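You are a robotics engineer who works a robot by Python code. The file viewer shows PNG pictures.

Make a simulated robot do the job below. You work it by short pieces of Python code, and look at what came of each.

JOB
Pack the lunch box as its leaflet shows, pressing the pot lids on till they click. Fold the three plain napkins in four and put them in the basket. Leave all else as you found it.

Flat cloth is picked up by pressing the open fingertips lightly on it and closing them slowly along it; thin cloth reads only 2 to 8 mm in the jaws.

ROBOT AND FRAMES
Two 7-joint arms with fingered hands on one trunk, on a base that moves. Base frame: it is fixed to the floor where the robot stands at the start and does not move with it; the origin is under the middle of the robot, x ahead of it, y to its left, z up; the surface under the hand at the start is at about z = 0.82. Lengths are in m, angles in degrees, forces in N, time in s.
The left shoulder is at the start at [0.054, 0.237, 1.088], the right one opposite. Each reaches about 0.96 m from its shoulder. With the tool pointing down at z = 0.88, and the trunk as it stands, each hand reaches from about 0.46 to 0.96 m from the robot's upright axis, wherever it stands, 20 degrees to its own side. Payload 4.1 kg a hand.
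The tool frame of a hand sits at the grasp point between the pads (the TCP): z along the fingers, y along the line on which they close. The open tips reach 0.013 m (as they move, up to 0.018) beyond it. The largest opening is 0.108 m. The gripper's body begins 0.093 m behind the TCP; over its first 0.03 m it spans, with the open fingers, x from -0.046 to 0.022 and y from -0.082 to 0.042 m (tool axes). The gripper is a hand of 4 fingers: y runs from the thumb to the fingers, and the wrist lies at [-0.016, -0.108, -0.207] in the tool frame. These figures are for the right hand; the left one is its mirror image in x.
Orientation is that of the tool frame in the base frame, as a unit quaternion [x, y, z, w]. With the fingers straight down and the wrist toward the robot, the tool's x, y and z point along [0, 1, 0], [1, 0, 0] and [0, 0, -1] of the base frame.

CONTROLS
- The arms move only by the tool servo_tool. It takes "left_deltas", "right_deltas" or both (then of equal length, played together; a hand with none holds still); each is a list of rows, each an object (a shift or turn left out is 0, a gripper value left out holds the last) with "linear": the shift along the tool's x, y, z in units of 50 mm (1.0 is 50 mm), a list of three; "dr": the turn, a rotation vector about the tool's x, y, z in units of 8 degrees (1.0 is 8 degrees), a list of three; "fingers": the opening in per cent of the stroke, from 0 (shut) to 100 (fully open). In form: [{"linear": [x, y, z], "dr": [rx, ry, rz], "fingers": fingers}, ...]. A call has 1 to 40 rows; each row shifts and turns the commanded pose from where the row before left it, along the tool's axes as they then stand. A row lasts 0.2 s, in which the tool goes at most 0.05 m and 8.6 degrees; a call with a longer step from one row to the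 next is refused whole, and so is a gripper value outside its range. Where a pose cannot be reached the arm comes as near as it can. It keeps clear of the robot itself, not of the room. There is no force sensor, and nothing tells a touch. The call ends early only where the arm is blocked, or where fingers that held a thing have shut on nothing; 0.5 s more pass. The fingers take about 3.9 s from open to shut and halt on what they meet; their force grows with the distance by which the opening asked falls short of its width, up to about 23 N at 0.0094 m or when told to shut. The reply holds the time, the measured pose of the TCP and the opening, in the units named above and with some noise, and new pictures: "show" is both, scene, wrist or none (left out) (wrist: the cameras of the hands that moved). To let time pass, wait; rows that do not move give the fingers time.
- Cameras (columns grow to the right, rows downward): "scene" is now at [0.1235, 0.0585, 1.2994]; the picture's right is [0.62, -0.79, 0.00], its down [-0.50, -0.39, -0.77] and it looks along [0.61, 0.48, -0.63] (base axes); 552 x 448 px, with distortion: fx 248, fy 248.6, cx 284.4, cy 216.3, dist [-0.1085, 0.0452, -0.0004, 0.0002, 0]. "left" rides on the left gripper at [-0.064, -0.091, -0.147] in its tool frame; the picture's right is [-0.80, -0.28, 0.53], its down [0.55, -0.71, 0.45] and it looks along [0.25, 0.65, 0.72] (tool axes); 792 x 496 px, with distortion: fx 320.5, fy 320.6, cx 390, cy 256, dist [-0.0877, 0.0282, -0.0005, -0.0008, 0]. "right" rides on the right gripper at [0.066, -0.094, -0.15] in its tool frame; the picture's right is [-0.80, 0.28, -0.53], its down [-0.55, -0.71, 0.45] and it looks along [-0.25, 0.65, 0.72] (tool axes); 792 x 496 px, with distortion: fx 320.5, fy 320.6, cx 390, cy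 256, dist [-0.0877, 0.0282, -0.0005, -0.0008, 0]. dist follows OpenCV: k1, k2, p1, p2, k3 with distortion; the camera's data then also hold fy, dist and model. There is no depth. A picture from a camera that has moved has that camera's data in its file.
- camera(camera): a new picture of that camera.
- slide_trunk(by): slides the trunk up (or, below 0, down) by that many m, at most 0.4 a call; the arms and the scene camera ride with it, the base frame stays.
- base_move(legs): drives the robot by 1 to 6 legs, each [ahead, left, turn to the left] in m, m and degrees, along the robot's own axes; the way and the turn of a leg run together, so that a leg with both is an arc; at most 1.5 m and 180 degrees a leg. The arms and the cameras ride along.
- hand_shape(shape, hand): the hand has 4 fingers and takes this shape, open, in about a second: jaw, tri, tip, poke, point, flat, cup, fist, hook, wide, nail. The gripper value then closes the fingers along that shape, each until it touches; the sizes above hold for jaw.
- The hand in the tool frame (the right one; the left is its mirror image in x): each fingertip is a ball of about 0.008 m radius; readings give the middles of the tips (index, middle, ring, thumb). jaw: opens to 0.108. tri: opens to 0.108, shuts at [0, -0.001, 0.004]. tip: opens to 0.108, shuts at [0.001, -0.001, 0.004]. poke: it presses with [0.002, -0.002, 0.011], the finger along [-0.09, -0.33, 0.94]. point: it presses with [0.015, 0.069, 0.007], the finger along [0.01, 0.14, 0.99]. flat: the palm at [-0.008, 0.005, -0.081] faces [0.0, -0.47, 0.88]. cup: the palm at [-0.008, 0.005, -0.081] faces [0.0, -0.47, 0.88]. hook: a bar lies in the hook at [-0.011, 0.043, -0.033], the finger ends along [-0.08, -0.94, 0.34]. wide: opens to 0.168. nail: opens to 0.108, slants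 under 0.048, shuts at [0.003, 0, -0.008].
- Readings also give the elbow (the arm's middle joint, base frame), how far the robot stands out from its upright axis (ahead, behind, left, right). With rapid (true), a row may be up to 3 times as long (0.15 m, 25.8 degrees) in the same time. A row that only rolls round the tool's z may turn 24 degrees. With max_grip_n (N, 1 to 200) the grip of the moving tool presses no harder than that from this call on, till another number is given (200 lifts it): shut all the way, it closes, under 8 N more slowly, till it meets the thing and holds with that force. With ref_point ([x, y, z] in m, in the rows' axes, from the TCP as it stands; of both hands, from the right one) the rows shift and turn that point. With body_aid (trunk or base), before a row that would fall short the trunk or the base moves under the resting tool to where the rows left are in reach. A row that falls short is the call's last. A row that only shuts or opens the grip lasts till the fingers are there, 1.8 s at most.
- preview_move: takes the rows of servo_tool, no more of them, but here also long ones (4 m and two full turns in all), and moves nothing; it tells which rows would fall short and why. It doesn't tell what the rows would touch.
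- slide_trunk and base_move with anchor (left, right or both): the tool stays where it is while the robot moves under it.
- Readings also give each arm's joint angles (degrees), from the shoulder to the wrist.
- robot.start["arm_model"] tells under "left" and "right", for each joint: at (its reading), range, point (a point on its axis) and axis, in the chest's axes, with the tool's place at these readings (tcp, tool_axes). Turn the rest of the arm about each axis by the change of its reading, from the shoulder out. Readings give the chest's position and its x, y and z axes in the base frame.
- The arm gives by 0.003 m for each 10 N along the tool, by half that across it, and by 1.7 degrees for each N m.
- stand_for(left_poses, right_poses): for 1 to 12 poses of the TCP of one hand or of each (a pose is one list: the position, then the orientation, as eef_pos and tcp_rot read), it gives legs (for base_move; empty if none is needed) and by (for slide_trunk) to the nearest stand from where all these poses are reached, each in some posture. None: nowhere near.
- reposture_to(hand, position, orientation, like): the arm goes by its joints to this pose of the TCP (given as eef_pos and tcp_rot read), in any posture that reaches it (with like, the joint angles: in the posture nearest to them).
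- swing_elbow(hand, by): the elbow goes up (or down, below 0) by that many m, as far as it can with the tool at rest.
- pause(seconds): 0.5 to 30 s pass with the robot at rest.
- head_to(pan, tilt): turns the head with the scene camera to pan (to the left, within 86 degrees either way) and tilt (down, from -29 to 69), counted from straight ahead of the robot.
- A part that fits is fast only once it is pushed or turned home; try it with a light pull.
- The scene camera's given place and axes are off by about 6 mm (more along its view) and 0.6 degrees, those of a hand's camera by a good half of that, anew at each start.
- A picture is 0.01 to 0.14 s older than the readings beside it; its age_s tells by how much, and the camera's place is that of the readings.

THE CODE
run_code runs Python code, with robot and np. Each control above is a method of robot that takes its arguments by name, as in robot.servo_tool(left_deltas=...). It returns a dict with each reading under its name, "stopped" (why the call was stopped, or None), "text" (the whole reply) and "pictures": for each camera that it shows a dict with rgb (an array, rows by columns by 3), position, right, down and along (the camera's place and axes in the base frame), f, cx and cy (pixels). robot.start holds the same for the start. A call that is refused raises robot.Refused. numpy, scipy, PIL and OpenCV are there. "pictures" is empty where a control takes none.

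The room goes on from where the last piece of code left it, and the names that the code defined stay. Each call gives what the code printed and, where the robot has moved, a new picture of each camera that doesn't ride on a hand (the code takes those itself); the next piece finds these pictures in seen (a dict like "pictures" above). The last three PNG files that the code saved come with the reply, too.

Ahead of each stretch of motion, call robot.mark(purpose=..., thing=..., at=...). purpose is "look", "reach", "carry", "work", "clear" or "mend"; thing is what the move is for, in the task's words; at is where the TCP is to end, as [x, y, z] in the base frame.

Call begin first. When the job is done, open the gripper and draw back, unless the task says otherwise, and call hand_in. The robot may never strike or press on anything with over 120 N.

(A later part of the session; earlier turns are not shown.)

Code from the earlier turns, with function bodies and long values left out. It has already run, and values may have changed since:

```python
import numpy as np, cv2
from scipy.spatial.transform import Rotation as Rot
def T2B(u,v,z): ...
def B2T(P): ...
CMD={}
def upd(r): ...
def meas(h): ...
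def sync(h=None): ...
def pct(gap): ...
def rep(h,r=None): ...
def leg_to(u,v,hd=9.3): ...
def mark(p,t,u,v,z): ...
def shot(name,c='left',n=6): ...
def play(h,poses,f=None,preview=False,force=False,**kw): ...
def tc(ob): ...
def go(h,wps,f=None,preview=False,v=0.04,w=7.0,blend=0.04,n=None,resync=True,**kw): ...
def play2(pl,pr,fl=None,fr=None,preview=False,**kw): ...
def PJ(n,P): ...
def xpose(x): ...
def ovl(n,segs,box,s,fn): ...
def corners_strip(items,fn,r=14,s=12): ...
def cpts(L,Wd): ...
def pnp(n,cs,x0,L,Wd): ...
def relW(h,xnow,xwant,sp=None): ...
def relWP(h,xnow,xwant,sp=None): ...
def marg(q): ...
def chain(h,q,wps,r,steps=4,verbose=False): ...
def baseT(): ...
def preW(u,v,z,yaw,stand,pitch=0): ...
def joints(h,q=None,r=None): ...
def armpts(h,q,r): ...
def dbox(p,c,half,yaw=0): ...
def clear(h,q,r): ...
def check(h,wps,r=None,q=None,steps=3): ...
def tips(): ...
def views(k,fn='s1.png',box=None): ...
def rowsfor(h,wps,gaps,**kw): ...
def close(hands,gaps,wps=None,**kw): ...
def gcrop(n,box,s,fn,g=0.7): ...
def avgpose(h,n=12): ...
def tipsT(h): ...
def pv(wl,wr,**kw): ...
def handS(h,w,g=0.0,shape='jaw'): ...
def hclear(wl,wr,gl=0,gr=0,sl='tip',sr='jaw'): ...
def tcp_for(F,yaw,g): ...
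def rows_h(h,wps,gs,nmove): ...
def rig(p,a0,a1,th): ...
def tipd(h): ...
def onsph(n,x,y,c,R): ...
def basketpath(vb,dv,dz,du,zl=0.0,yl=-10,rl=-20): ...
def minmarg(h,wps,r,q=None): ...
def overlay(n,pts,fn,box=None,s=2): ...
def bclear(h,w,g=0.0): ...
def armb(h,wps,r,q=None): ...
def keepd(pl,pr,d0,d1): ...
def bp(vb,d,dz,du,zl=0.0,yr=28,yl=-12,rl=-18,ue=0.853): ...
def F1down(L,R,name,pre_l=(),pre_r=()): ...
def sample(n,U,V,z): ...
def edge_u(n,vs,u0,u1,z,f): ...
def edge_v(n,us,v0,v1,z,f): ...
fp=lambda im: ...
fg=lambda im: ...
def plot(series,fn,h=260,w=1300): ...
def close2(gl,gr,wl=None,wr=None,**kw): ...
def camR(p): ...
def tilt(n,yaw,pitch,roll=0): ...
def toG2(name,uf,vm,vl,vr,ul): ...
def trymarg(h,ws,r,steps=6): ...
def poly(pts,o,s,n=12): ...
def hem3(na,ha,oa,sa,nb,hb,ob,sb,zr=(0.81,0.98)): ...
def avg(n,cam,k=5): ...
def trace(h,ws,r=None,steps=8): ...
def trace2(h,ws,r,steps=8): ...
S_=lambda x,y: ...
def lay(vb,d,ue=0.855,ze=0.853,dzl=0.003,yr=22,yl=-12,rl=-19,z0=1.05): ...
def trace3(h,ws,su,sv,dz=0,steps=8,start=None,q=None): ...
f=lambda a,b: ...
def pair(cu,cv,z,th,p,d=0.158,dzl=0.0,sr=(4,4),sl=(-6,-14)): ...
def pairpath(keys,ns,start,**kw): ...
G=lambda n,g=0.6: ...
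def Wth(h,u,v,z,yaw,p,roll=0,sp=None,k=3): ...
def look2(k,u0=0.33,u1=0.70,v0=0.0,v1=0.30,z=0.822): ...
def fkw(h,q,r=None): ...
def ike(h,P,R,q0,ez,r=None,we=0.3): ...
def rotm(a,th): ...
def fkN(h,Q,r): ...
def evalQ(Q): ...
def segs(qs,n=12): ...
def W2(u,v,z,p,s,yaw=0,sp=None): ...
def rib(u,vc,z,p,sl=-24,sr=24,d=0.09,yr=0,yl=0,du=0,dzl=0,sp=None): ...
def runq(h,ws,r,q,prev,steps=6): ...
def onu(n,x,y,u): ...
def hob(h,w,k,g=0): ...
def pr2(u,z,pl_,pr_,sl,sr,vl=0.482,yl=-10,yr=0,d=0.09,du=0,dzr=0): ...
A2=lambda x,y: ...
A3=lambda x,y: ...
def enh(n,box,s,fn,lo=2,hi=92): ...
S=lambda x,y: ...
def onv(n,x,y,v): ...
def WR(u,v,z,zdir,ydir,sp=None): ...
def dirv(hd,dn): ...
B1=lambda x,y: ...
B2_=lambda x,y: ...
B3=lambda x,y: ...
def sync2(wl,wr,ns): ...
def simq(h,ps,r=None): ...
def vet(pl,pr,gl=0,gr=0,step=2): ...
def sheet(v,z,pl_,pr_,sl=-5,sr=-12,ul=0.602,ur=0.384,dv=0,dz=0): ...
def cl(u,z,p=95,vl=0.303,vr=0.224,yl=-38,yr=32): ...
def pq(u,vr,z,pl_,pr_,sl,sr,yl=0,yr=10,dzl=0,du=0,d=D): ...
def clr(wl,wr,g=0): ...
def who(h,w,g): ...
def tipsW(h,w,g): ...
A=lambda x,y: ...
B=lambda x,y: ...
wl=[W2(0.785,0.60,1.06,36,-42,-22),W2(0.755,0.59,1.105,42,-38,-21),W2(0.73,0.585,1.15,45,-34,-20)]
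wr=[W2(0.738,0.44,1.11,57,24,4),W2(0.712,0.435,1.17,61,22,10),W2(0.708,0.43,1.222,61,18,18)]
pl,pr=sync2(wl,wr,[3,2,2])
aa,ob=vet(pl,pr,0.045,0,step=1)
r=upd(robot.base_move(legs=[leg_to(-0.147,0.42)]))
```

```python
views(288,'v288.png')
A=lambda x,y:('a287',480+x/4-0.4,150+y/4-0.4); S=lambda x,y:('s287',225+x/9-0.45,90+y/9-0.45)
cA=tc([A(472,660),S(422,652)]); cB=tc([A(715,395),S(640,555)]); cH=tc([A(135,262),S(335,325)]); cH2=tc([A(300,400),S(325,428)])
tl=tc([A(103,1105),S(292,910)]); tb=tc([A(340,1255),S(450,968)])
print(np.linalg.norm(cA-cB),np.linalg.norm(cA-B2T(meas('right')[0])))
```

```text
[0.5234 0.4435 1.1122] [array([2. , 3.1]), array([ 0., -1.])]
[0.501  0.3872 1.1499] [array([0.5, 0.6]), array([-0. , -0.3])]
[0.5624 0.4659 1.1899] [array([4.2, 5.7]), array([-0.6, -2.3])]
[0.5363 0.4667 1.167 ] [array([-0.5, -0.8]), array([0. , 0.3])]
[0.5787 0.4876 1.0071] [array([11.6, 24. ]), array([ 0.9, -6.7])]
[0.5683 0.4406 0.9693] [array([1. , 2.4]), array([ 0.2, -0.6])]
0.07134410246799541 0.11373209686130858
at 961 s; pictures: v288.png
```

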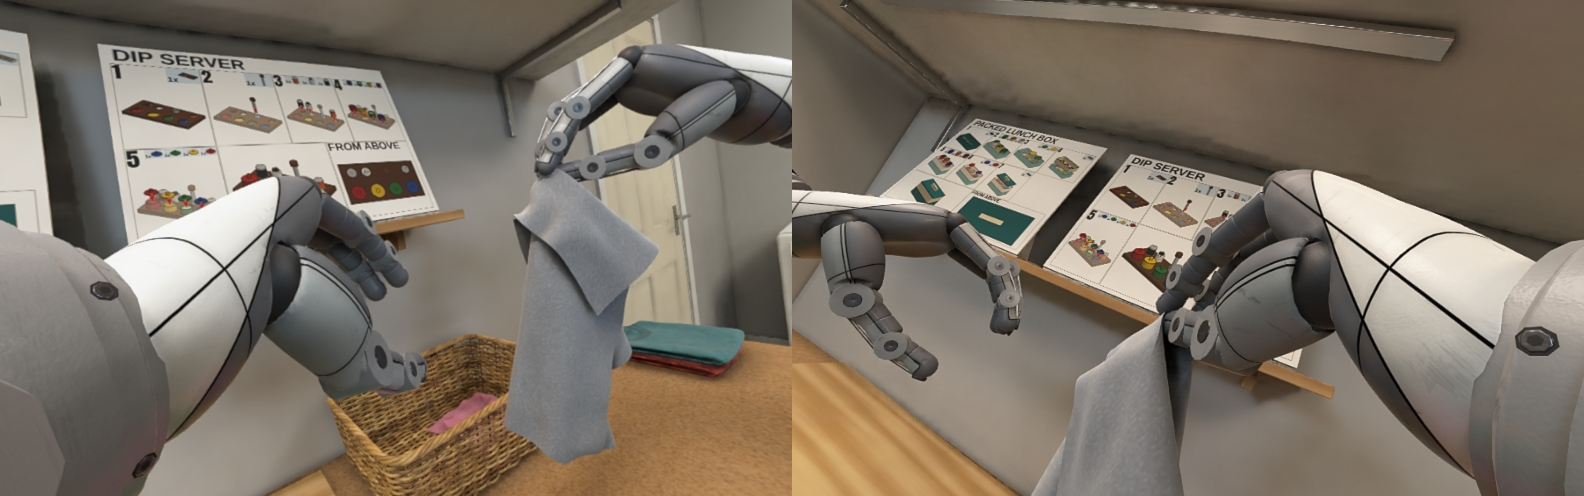

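```python
nA=np.array([-0.92,0.395,0.0]); nA/=np.linalg.norm(nA); dA=np.array([-0.395,-0.92,0]); dA/=np.linalg.norm(dA)
PA=np.array([0.5214,0.4366,1.136])
def lp(dn,dd,dz,up=15,turn=8):
    Rz=Rot.from_euler('z',turn,degrees=True); z=Rz.apply(dA)*np.cos(np.radians(up))+np.array([0,0,np.sin(np.radians(up))])
    return WR(*(PA+dn*nA+dd*dA+[0,0,dz]),z,Rz.apply(-nA))
wl=[W2(0.53,0.555,1.11,30,-62,-22),lp(0.065,-0.04,-0.06),lp(0.045,-0.005,-0.055),lp(0.008,0,-0.053)]
sync(); pl,pr=sync2(wl,[CMD['right']]*4,[4,4,2,3]); vet(pl,pr,0.045,0,step=1)
w=lp(0.008,0,0); print(hclear(w,CMD['right'],0.04,0,'jaw','jaw'), trace('left',wl+[w]))
play2(pl,pr,preview=True);
```

```text
marg 35 28 err 0.0 0.0 arm-arm 0.101 {} d 0.144 0.18 qL [ 29.  16.  -7. 101.  97. -48.  46.] qR [ 47.  27. -35. 116.  -2. -45.  57.]
(0.049, 16, 12) [(33, 0.0, [35, 31, 1, 102, 96, -61, 12]), (37, 0.0, [22, 21, -2, 107, 102, -51, 46]), (36, 0.0, [24, 19, -6, 108, 97, -48, 48]), (37, 0.0, [29, 17, -7, 101, 97, -47, 46]), (39, 0.0, [32, 19, -7, 105, 93, -46, 56])]
['every row is in reach', 'left fingertips at the last pose, as now bent (base frame): [[0.465, 0.511, 1.093], [0.465, 0.507, 1.074], [0.465, 0.507, 1.057], [0.404, 0.517, 1.081]]']
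at 961 s; pictures: scene
```

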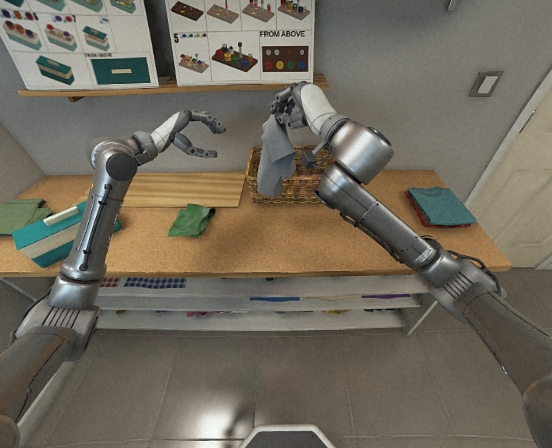

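```python
mark('mend','grey napkin: corner',0.514,0.44,1.083)
play('left',pl,pct(0.045))
print(tipsT('left'))
views(289,'v289.png'); avg('s289','scene',2); gcrop('s289',(225,90,335,215),9,'s1.png',0.65)
```

```text
Traceback (most recent call last):
  File "code502", line 2, in <module>
    play('left',pl,pct(0.045))
    ~~~~^^^^^^^^^^^^^^^^^^^^^^
  File "code16", line 7, in play
    r=upd(robot.servo_tool(**{h+'_deltas':rows},**kw)); CMD[h]=poses[-1]; rep(h)
          ~~~~~~~~~~~~~~~~^^^^^^^^^^^^^^^^^^^^^^^^^^^
Refused: row 5 steps farther than a row can; nothing moved
at 961 s; pictures: scene
```

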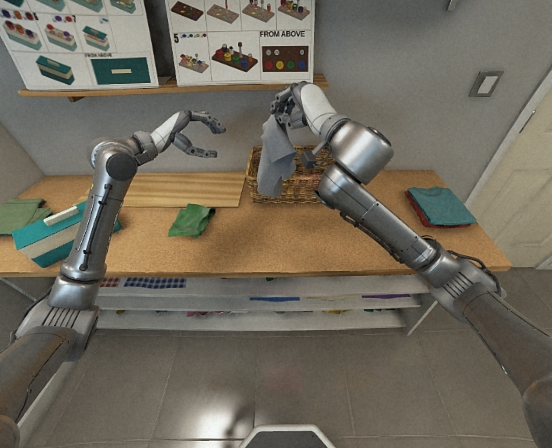

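```python
pl,pr=sync2(wl,[CMD['right']]*4,[5,6,2,3])
play('left',pl,pct(0.045))
print(tipsT('left'))
views(289,'v289.png'); avg('s289','scene',2); gcrop('s289',(225,90,335,215),9,'s1.png',0.65)
```

```text
left t 965.1 T [0.5133 0.4392 1.0832] err mm [-0.7 -0.5  0.2] rot err [-0.3  0.  -0.4] gap 0.043 q [28.7, 17.5, -7.9, 101.4, 98.2, -46.4, 45.9] elbow [0.15 0.75 0.9 ] stopped None
[[0.5415 0.4286 1.0923]
 [0.5406 0.4251 1.0741]
 [0.5404 0.4248 1.057 ]
 [0.483  0.4439 1.081 ]]
at 966 s; pictures: scene, v289.png, s1.png
```

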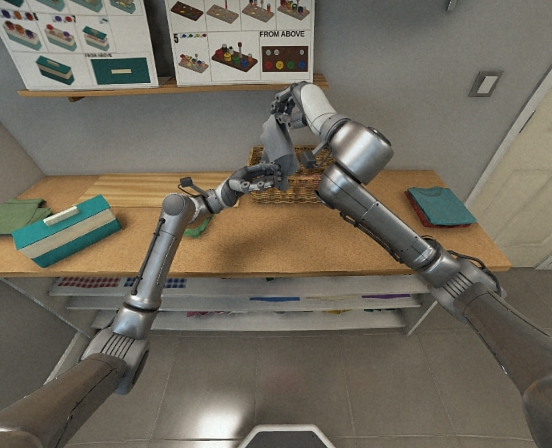

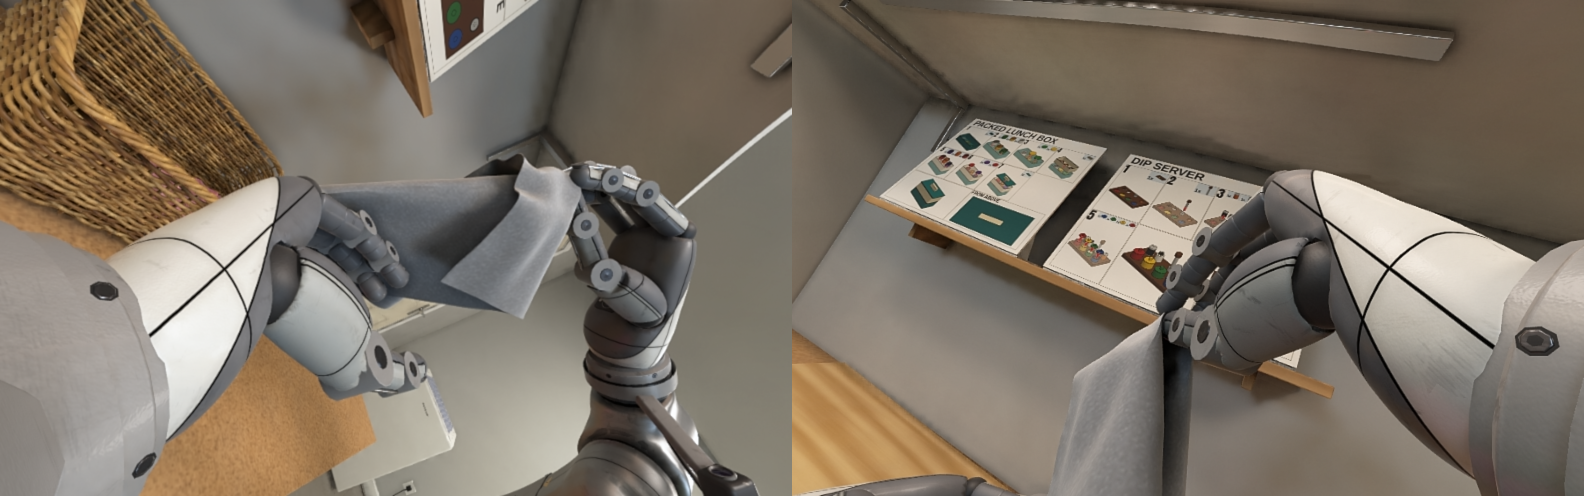

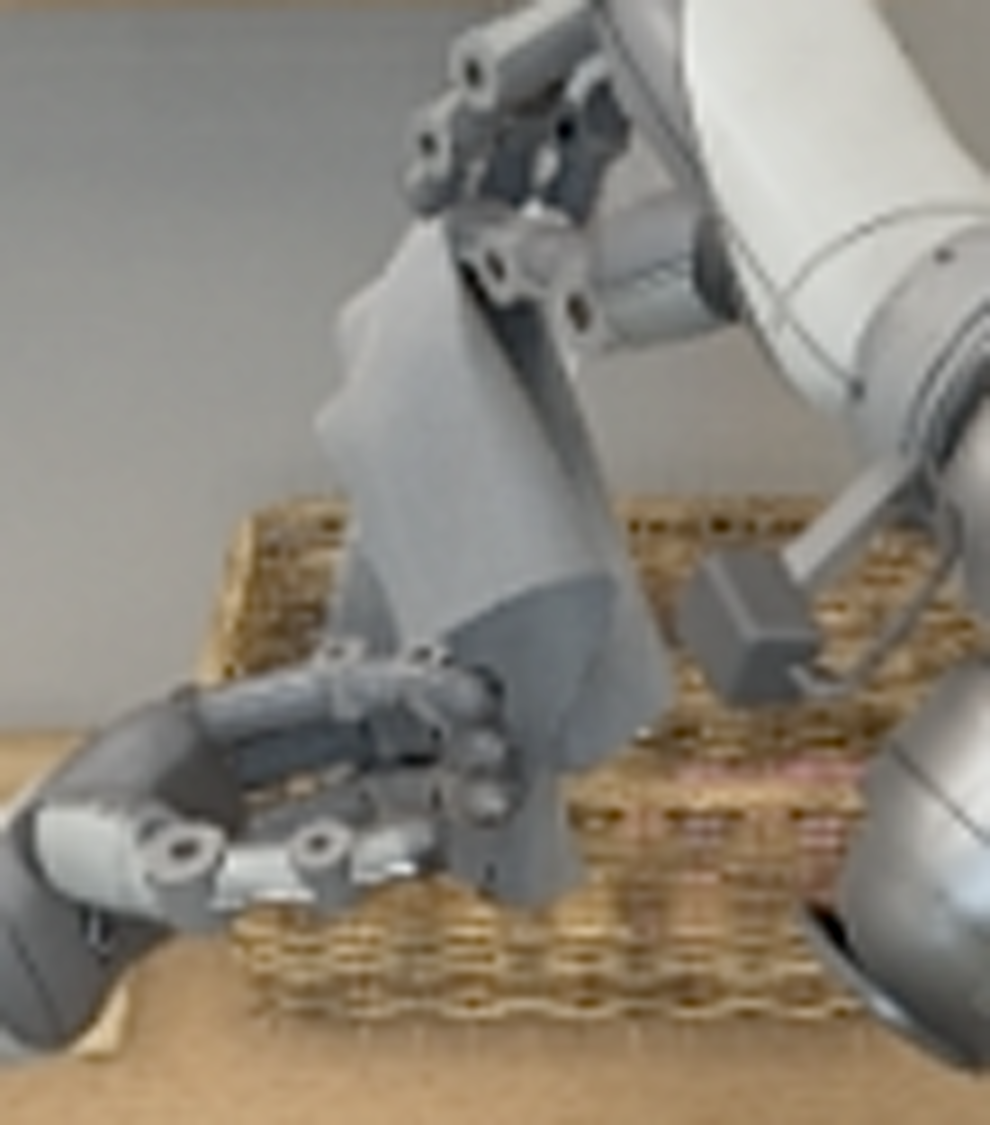

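```python
avg('a289','left',2); gcrop('a289',(360,140,600,340),5,'s1.png',0.6)
cA=tc([('a289',442,281),('s289',225+412/9-0.45,90+660/9-0.45)]); cB=tc([('a289',523,318),('s289',225+612/9-0.45,90+575/9-0.45)]); cH=tc([('a289',515,200),('s289',225+318/9-0.45,90+425/9-0.45)])
```

```text
[0.5163 0.4461 1.1151] [array([-3.5,  5.2]), array([-0.3, -1.5])]
[0.4848 0.3953 1.1566] [array([-3.3,  4.6]), array([-0.4, -1.7])]
[0.5353 0.4681 1.1695] [array([-0.7,  0.9]), array([-0.1, -0.2])]
at 966 s; pictures: s1.png
```

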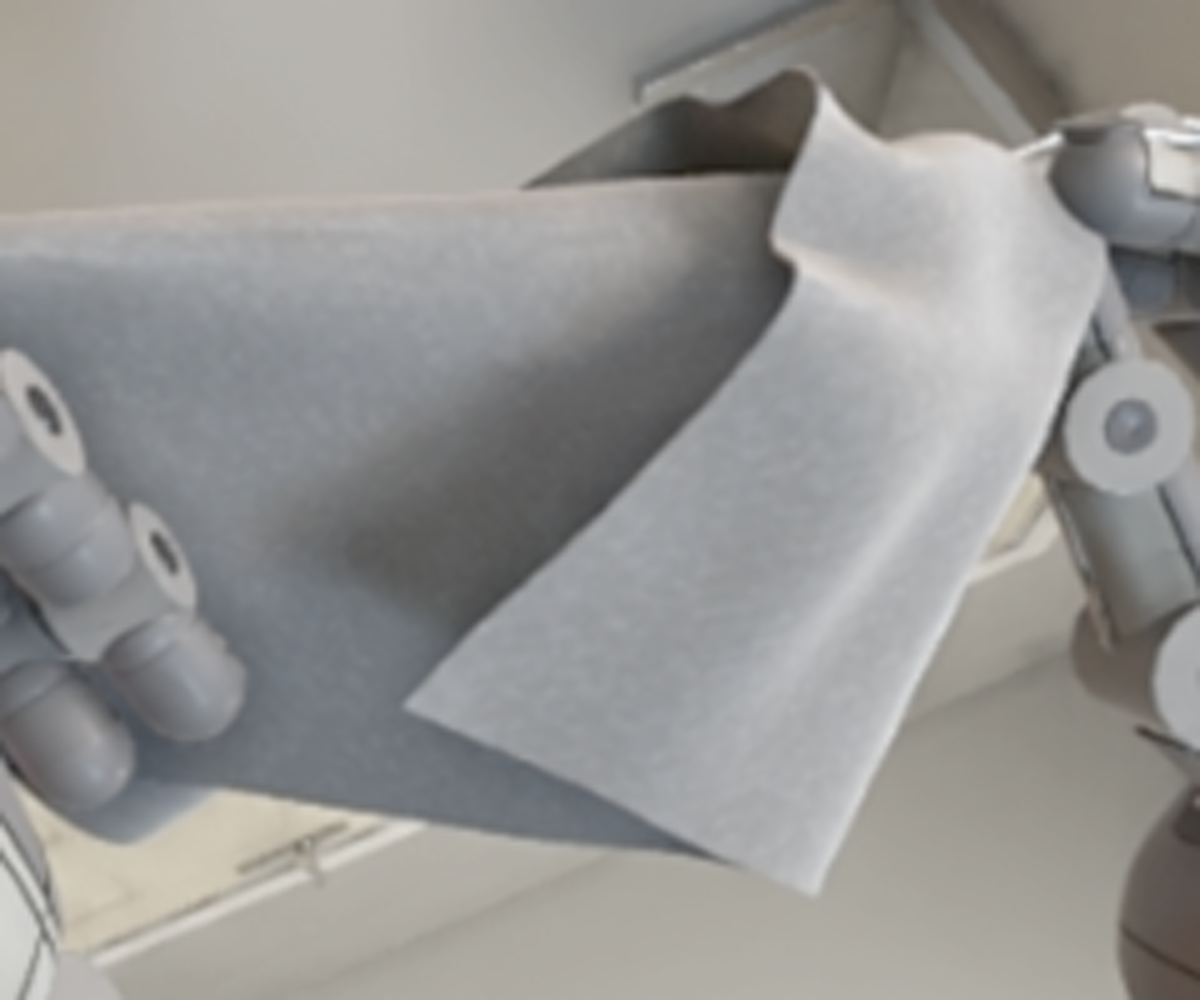

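```python
mark('mend','grey napkin: corner',0.513,0.439,1.142)
w=(T2B(0.513,0.4385,1.142),CMD['left'][1],None)
go('left',[w],f=pct(0.042),n=4,resync=False)
shot('a290','left'); gcrop('a290',(320,140,600,400),4,'s1.png',0.6)
close(['left'],[0.034,0.026,0.018,0.011,0.005,0,0,0,0],max_grip_n=20)
print(tipd('left')); views(291,'v291.png'); gcrop('a291',(320,140,600,400),4,'s2.png',0.6)
```

```text
left t 967.3 T [0.5123 0.4385 1.1425] err mm [-0.7 -0.   0.5] rot err [-0.1 -0.  -0.3] gap 0.0411 q [32.4, 20.2, -8.8, 106.2, 93.0, -44.0, 57.1] elbow [0.17 0.76 0.92] stopped None
left t 972.3 T [0.5124 0.4385 1.1424] err mm [-0.6 -0.   0.4] rot err [-0.3  0.  -0.4] gap 0.0054 q [32.3, 20.1, -8.8, 106.2, 93.0, -44.0, 57.1] elbow [0.17 0.76 0.92] stopped None
(array([[0.5219, 0.4334, 1.1516],
       [0.5174, 0.4303, 1.1327],
       [0.5152, 0.4306, 1.1164],
       [0.5091, 0.4394, 1.1445]]), array([0.0158, 0.0171]))
at 976 s; pictures: scene, s1.png, v291.png, s2.png
```

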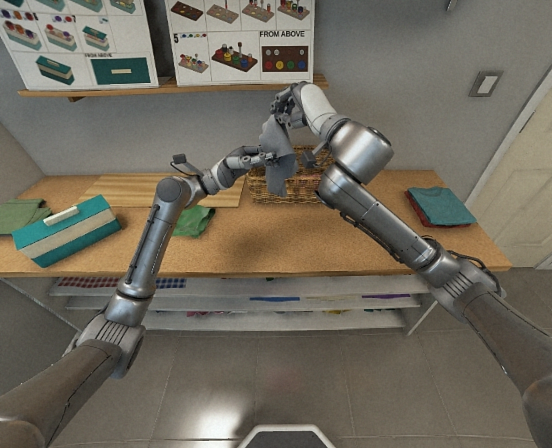

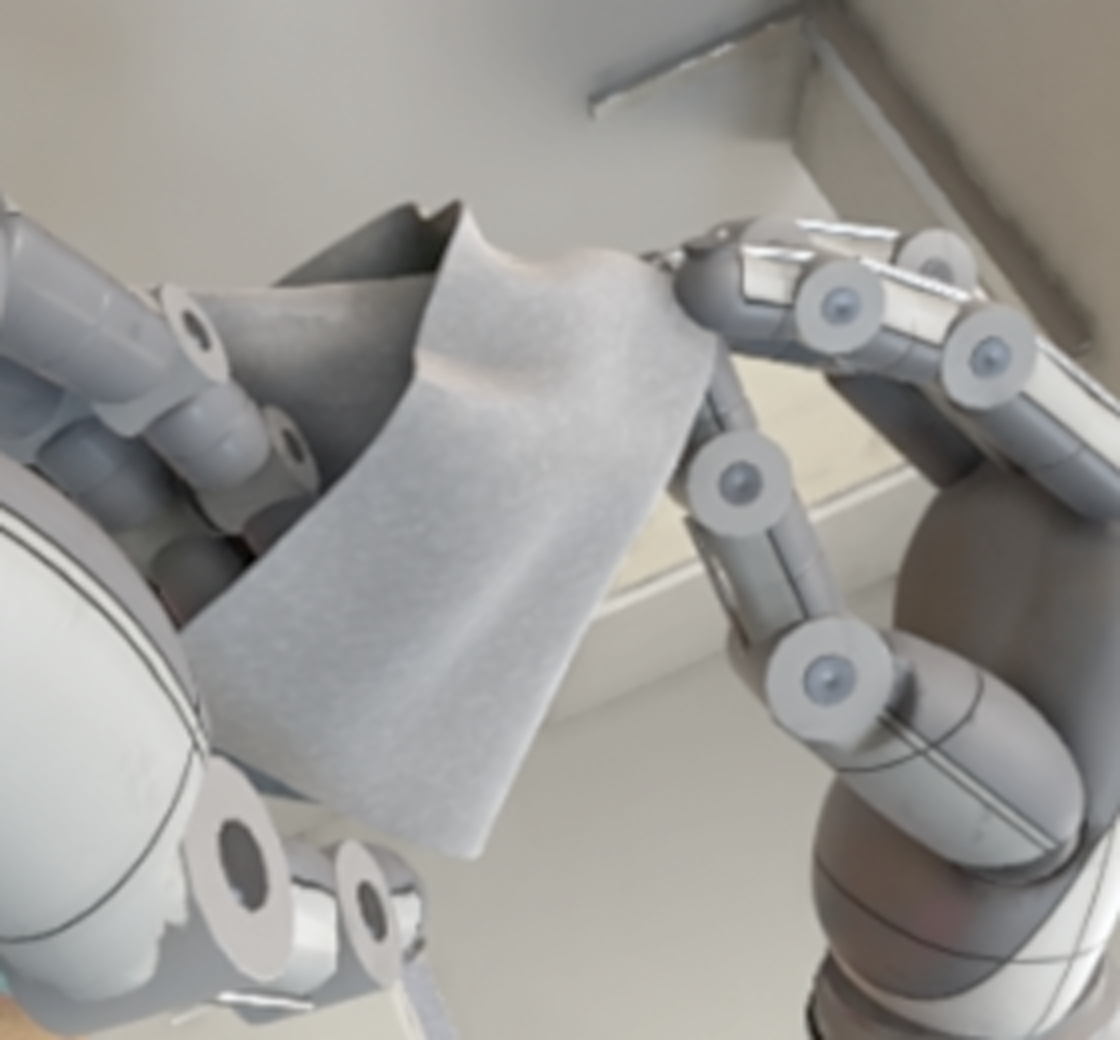

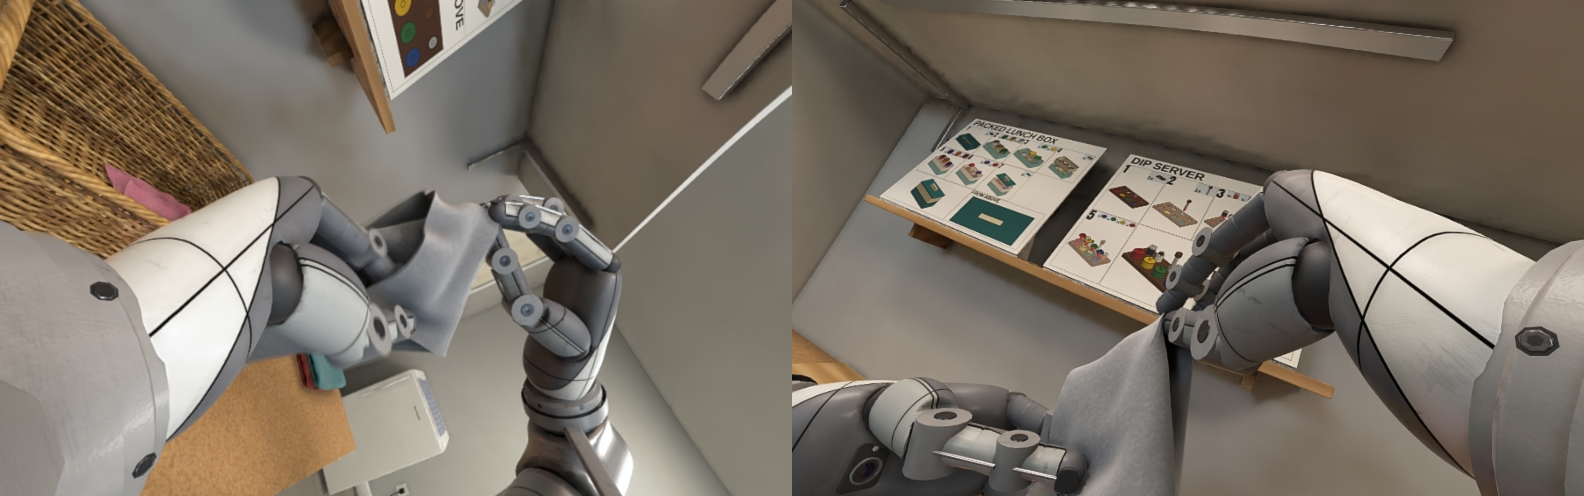

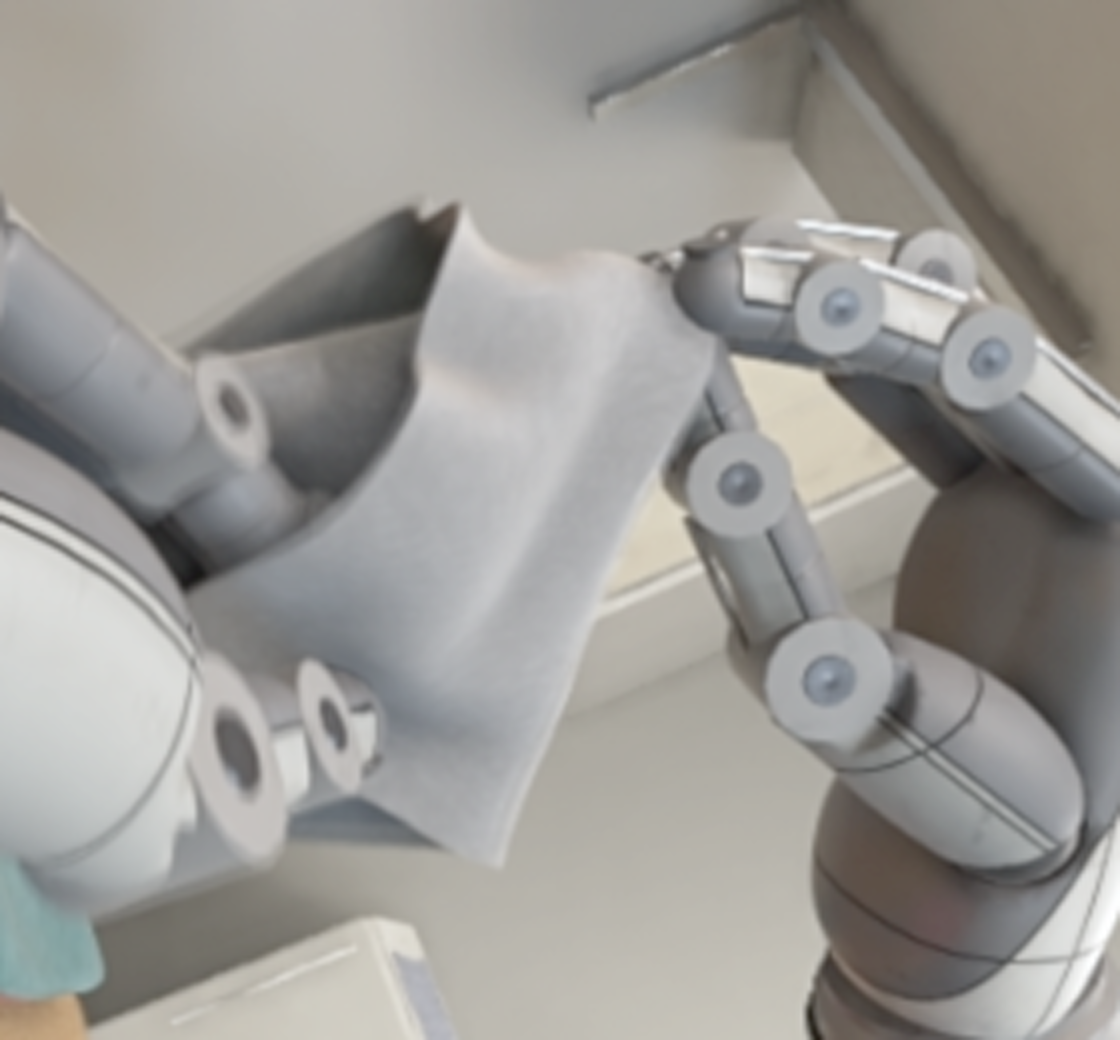

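```python
sync()
wl=[W2(0.523,0.478,1.168,5,-85,-16),W2(0.545,0.508,1.215,15,-60,-18),W2(0.56,0.505,1.255,22,-42,-20)]
wr=[W2(0.551,0.425,1.212,58,24,16),W2(0.551,0.428,1.197,52,34,14),W2(0.555,0.442,1.195,46,44,12)]
pl,pr=sync2(wl,wr,[4,4,3]); aa,ob=vet(pl,pr,0,0,step=1)
def steps(pl,pr):
    return [ (round(max(np.linalg.norm(a[0]-b[0]) for a,b in zip([CMD[h]]+p[:-1],p)),3), round(max(np.degrees((a[1].inv()*b[1]).magnitude()) for a,b in zip([CMD[h]]+p[:-1],p)),1)) for h,p in (('left',pl),('right',pr))]
print(steps(pl,pr))
```

```text
marg 38 28 err 0.0 0.0 arm-arm 0.036 {} d 0.074 0.087 qL [ 59.  43. -17. 105.  75. -64.  44.] qR [ 49.  32. -35. 112.  25. -35.  63.]
[(np.float64(0.017), np.float64(6.7)), (np.float64(0.006), np.float64(3.5))]
at 976 s; pictures: none, as the robot has not moved
```

```python
mark('mend','grey napkin: hang it by one corner',0.56,0.505,1.255)
play2(pl,pr)
wr=[W2(0.553,0.435,1.197,46,45,12),W2(0.53,0.39,1.19,48,48,10),W2(0.49,0.32,1.10,55,52,8)]
pr=sync2([CMD['left']]*3,wr,[5,3,4])[1]
gs=[0.008,0.016,0.024,0.03,0.035,0.04,0.045,0.05,0.055,0.06,0.06,0.06]
print([hclear(CMD['left'],w,0,g_,'jaw','jaw')[0] for w,g_ in zip(pr,gs)])
play('right',pr,[pct(x) for x in gs])
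print(tipd('left')[1])
views(292,'v292.png'); avg('s292','scene',3); gcrop('s292',(200,70,350,240),7,'s1.png',0.65)
```

```text
left t 979.0 T [0.56   0.5046 1.2549] err mm [ 0.  -0.4 -0.1] rot err [ 0.3 -0.1  0.1] gap 0.0 q [59.3, 43.0, -17.4, 106.1, 74.5, -63.8, 44.8] elbow [0.26 0.85 1.12] stopped None
right t 979.0 T [0.5548 0.4418 1.1951] err mm [-0.2 -0.2  0.1] rot err [-0.2  0.1 -0.1] gap 0.0006 q [48.7, 32.7, -34.7, 113.1, 24.9, -36.0, 62.7] elbow [0.24 0.03 1.02] stopped None
[0.043, 0.041, 0.04, 0.041, 0.042, 0.05, 0.066, 0.085, 0.104, 0.128, 0.159, 0.194]
right t 982.5 T [0.4891 0.3186 1.0995] err mm [-0.9 -1.4 -0.5] rot err [ 0.   0.  -0.1] gap 0.0566 q [23.7, 44.4, -30.0, 120.0, 27.4, -7.2, 53.1] elbow [ 0.1  -0.06  0.96] stopped None
[0.0141 0.0136]
at 985 s; pictures: scene, v292.png, s1.png
```

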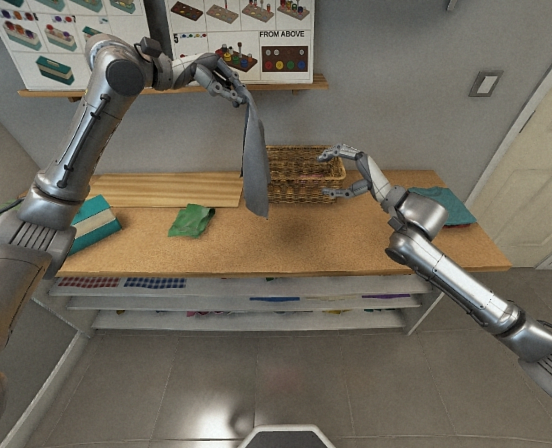

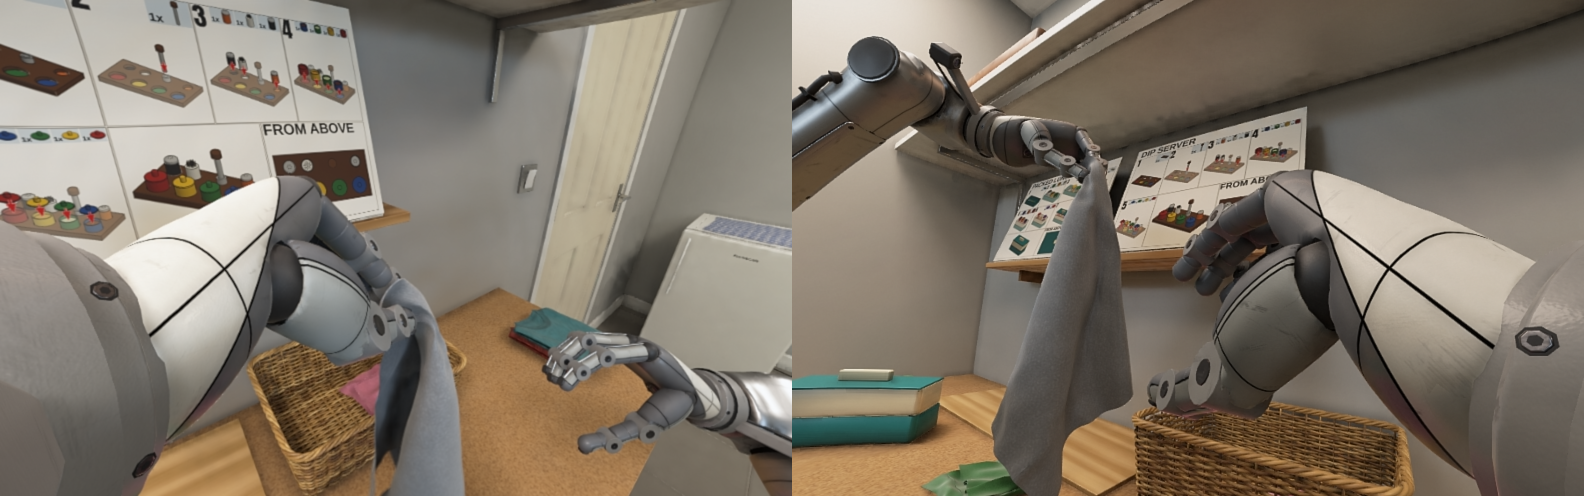

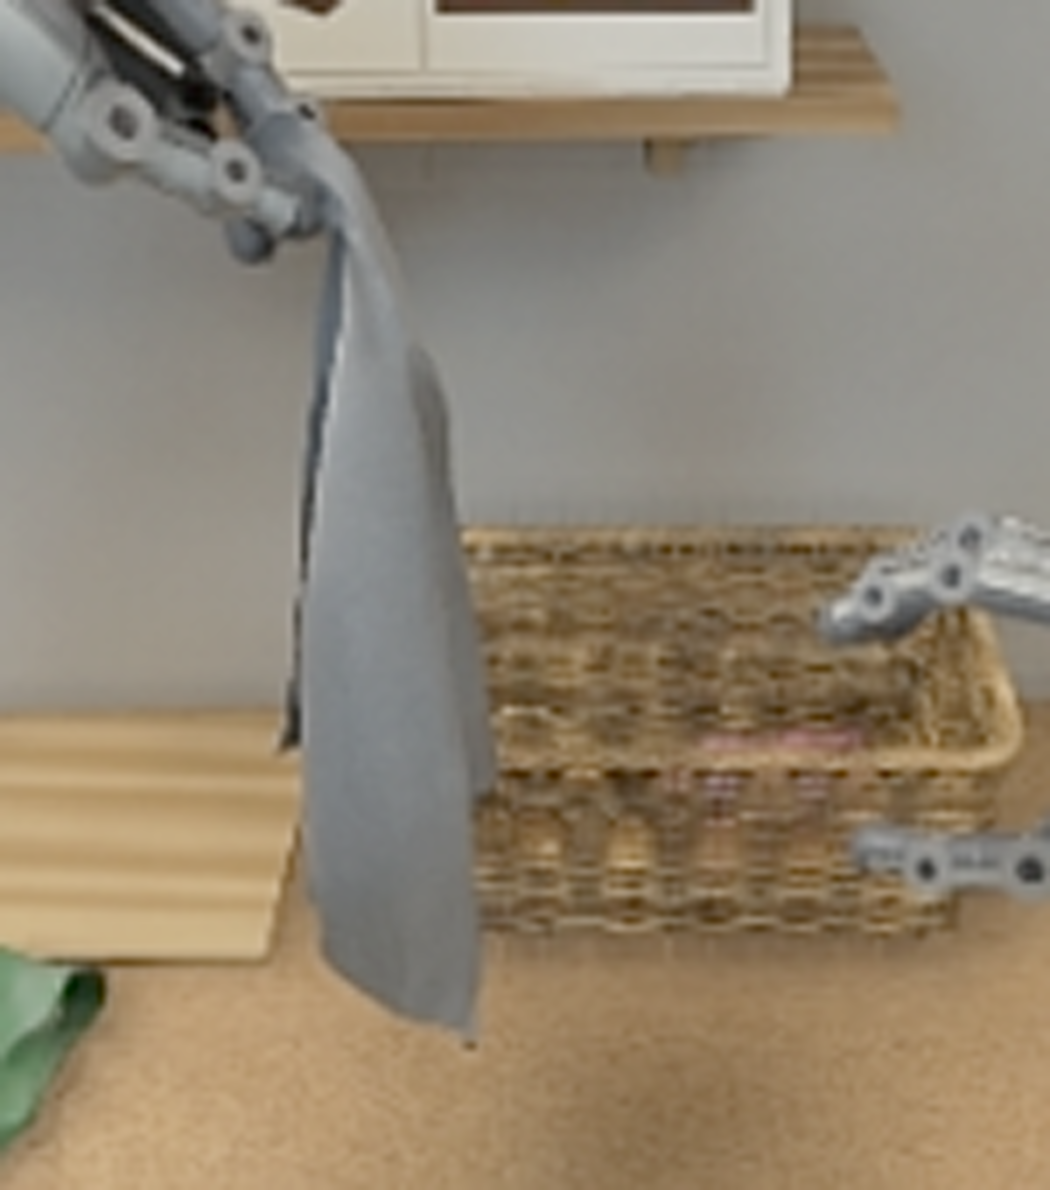

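```python
avg('b292','right',3); avg('a292','left',3)
gcrop('b292',(180,140,370,496),3.6,'s1.png',0.55); gcrop('a292',(340,260,490,496),5,'s2.png',0.55)
```

```text
at 985 s; pictures: s1.png, s2.png
```

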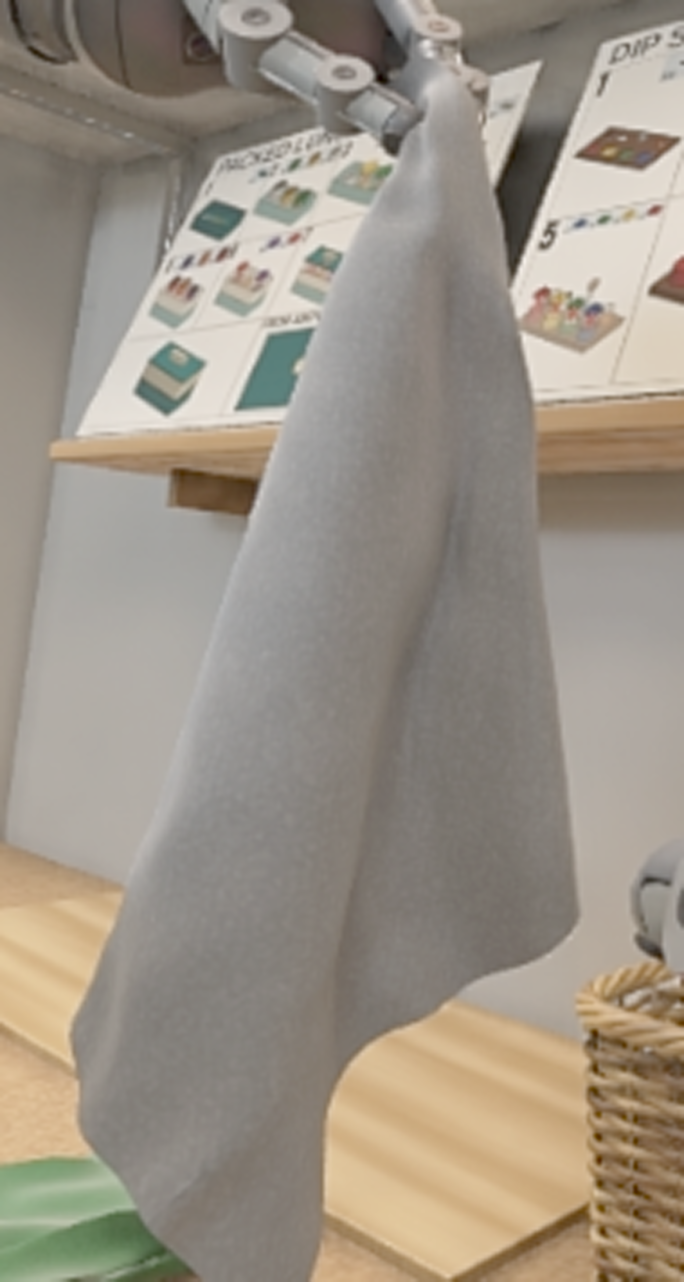

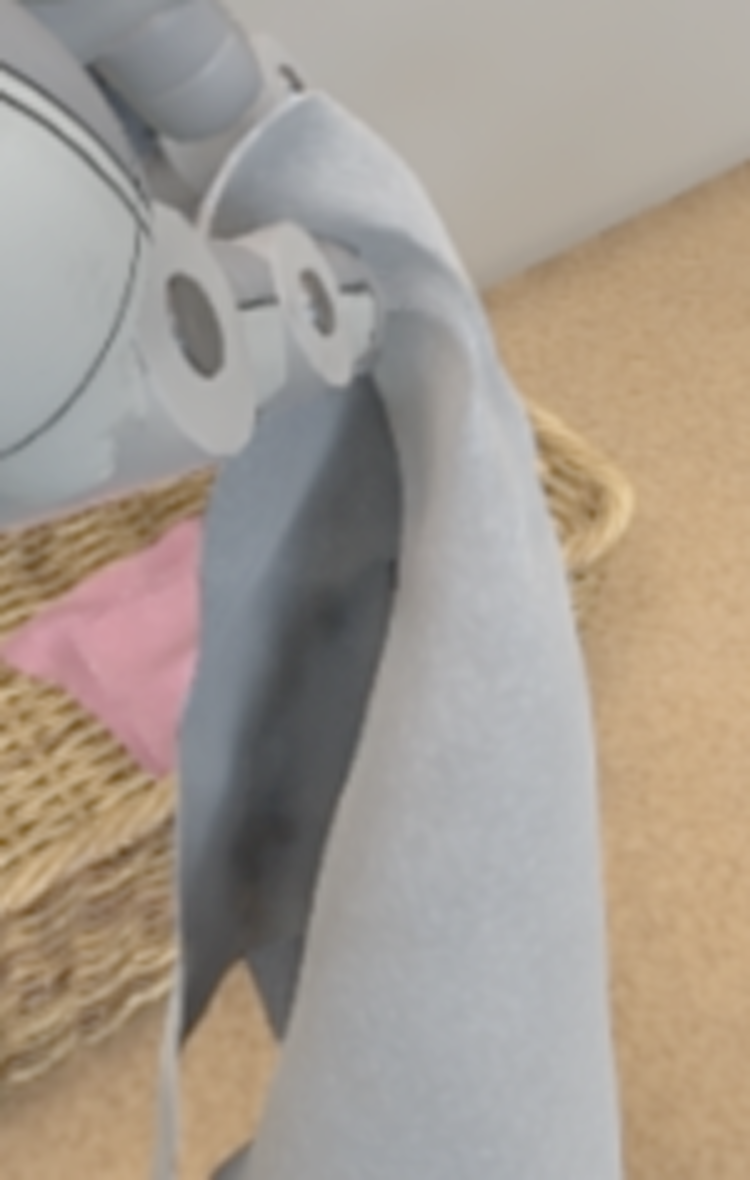

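```python
B=lambda x,y:('b292',180+x/3.6-0.4,140+y/3.6-0.4); S=lambda x,y:('s292',200+x/7-0.43,70+y/7-0.43); A=lambda x,y:('a292',340+x/5-0.4,260+y/5-0.4)
PL=B2T(meas('left')[0])
for n,ob in [('back lobe',[B(579,920),S(494,785)]),('front low',[B(72,1040),S(325,960)]),('front low2',[B(80,1110),S(400,1018)]),('left corner',[A(165,1180),S(280,750)]),('left corner b',[A(185,1045),S(280,750)]),('bump',[B(532,400),S(435,370)])]:
    print(n,end=' '); X=tc(ob); print('    dist',round(np.linalg.norm(X-PL),3))
```

```text
back lobe [0.5988 0.4501 1.0086] [array([-4.7,  5.7]), array([ 0.8, -2.3])]
    dist 0.256
front low [0.494  0.5138 0.9924] [array([ 1.2, -1.5]), array([-0. ,  0.5])]
    dist 0.271
front low2 [0.478  0.4847 0.9842] [array([-3.8,  4.7]), array([ 0. , -1.5])]
    dist 0.284
left corner [0.5646 0.5216 1.0513] [array([-6. , 16.9]), array([ 3.9, -3.1])]
    dist 0.205
left corner b [0.5718 0.515  1.0561] [array([-8.6, 29.2]), array([ 6.4, -6.1])]
    dist 0.2
bump [0.5964 0.4704 1.1724] [array([ 4.5, -4.6]), array([-1.5,  2.6])]
    dist 0.097
at 985 s; pictures: none, as the robot has not moved
```

```python
sync()
wl=[W2(0.565,0.505,1.24,28,-28,-52),W2(0.575,0.50,1.225,32,-12,-84)]
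wr=[W2(0.47,0.31,1.07,56,50,8),W2(0.45,0.30,1.04,58,48,6)]
pl,pr=sync2(wl,wr,[6,6]); aa,ob=vet(pl,pr,0,0.06,step=1); print(steps(pl,pr))
mark('mend','grey napkin: turn the hem corner to the right hand',0.575,0.50,1.225)
play2(pl,pr)
print(tipd('left')[1])
views(293,'v293.png'); avg('s293','scene',3); gcrop('s293',(200,70,350,240),7,'s1.png',0.65)
```

```text
marg 23 21 err 0.0 0.0 arm-arm 0.198 {} d 0.256 0.3 qL [ 74.  32. -11.  64. 109. -92. -35.] qR [ 11.  39. -27. 123.  19.  -5.  46.]
[(np.float64(0.003), np.float64(4.9)), (np.float64(0.006), np.float64(0.7))]
left t 988.2 T [0.5749 0.5008 1.2245] err mm [-0.1  0.8 -0.5] rot err [0.2 0.3 0.5] gap 0.0 q [73.5, 32.6, -11.9, 65.2, 109.3, -90.7, -33.9] elbow [0.31 0.77 1.18] stopped None
right t 988.2 T [0.4508 0.3015 1.0402] err mm [0.8 1.5 0.2] rot err [-0.1  0.2 -0. ] gap 0.0566 q [11.0, 39.2, -27.1, 123.2, 19.0, -5.5, 46.4] elbow [ 0.02 -0.05  0.91] stopped None
[0.014  0.0135]
at 988 s; pictures: scene, v293.png, s1.png
```

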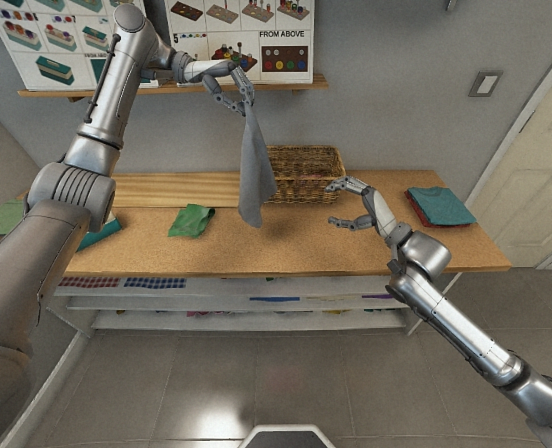

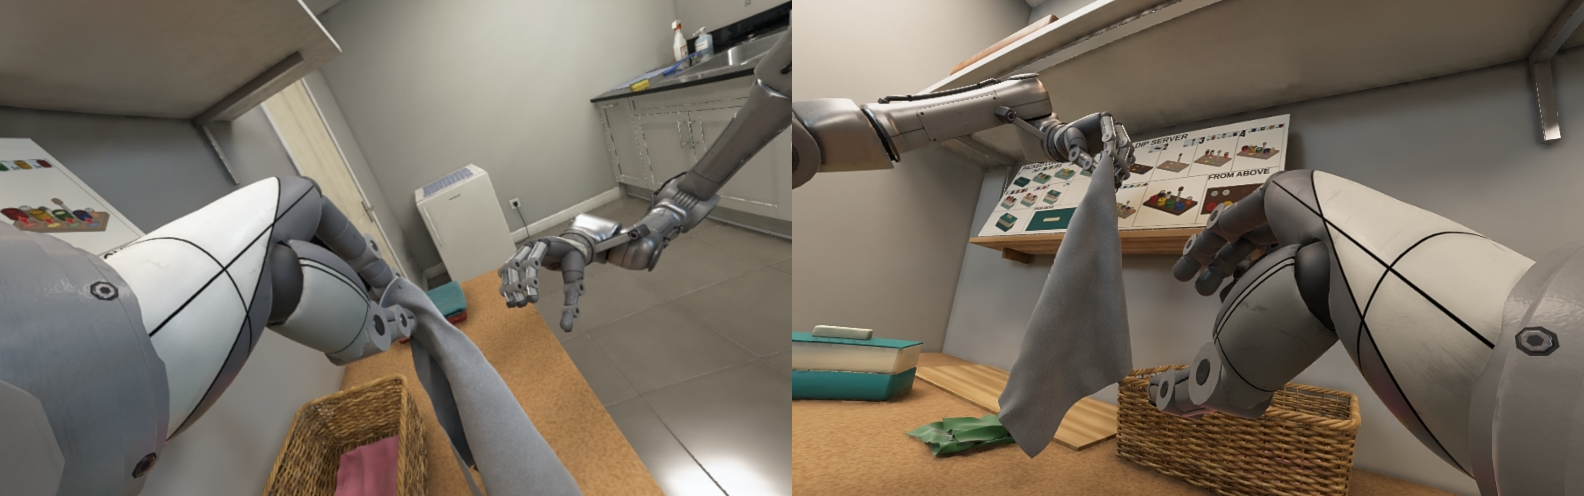

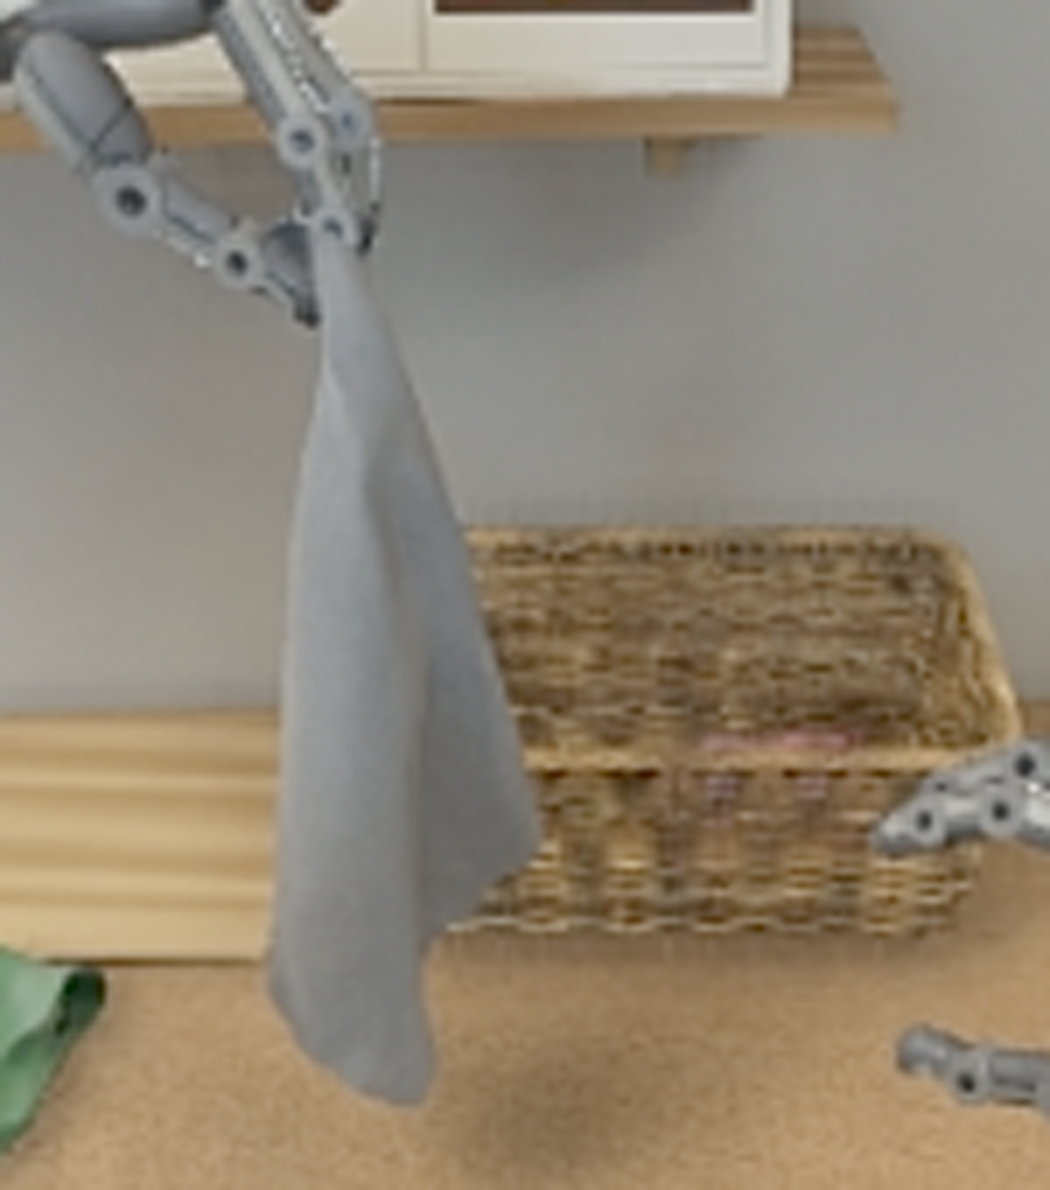

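```python
avg('b293','right',3); avg('a293','left',3)
gcrop('b293',(195,140,370,470),4,'s1.png',0.55); gcrop('a293',(370,260,600,496),5,'s2.png',0.55)
B=lambda x,y:('b293',x,y); S=lambda x,y:('s293',200+x/7-0.43,70+y/7-0.43)
PL=B2T(meas('left')[0])
for n,ob in [('right lobe',[B(338,378),S(542,845)]),('bottom',[B(240,458),S(420,1105)]),('left low',[B(207,405),S(272,985)])]:
    print(n,end=' '); X=tc(ob); print('    dist',round(np.linalg.norm(X-PL),3),PJ('a293',X))
```

```text
right lobe [0.5976 0.4334 0.9699] [array([ 0., -0.]), array([-0.,  0.])]
    dist 0.264 [[480.64510837 472.1766554 ]]
bottom [0.5238 0.4867 0.8891] [array([-1.1,  1.1]), array([ 0.1, -0.4])]
    dist 0.34 [[591.10070218 553.89774678]]
left low [0.5334 0.549  0.9331] [array([ 9.3, -8.2]), array([-0.9,  3.9])]
    dist 0.298 [[613.83964689 635.92907176]]
at 988 s; pictures: s1.png, s2.png
```

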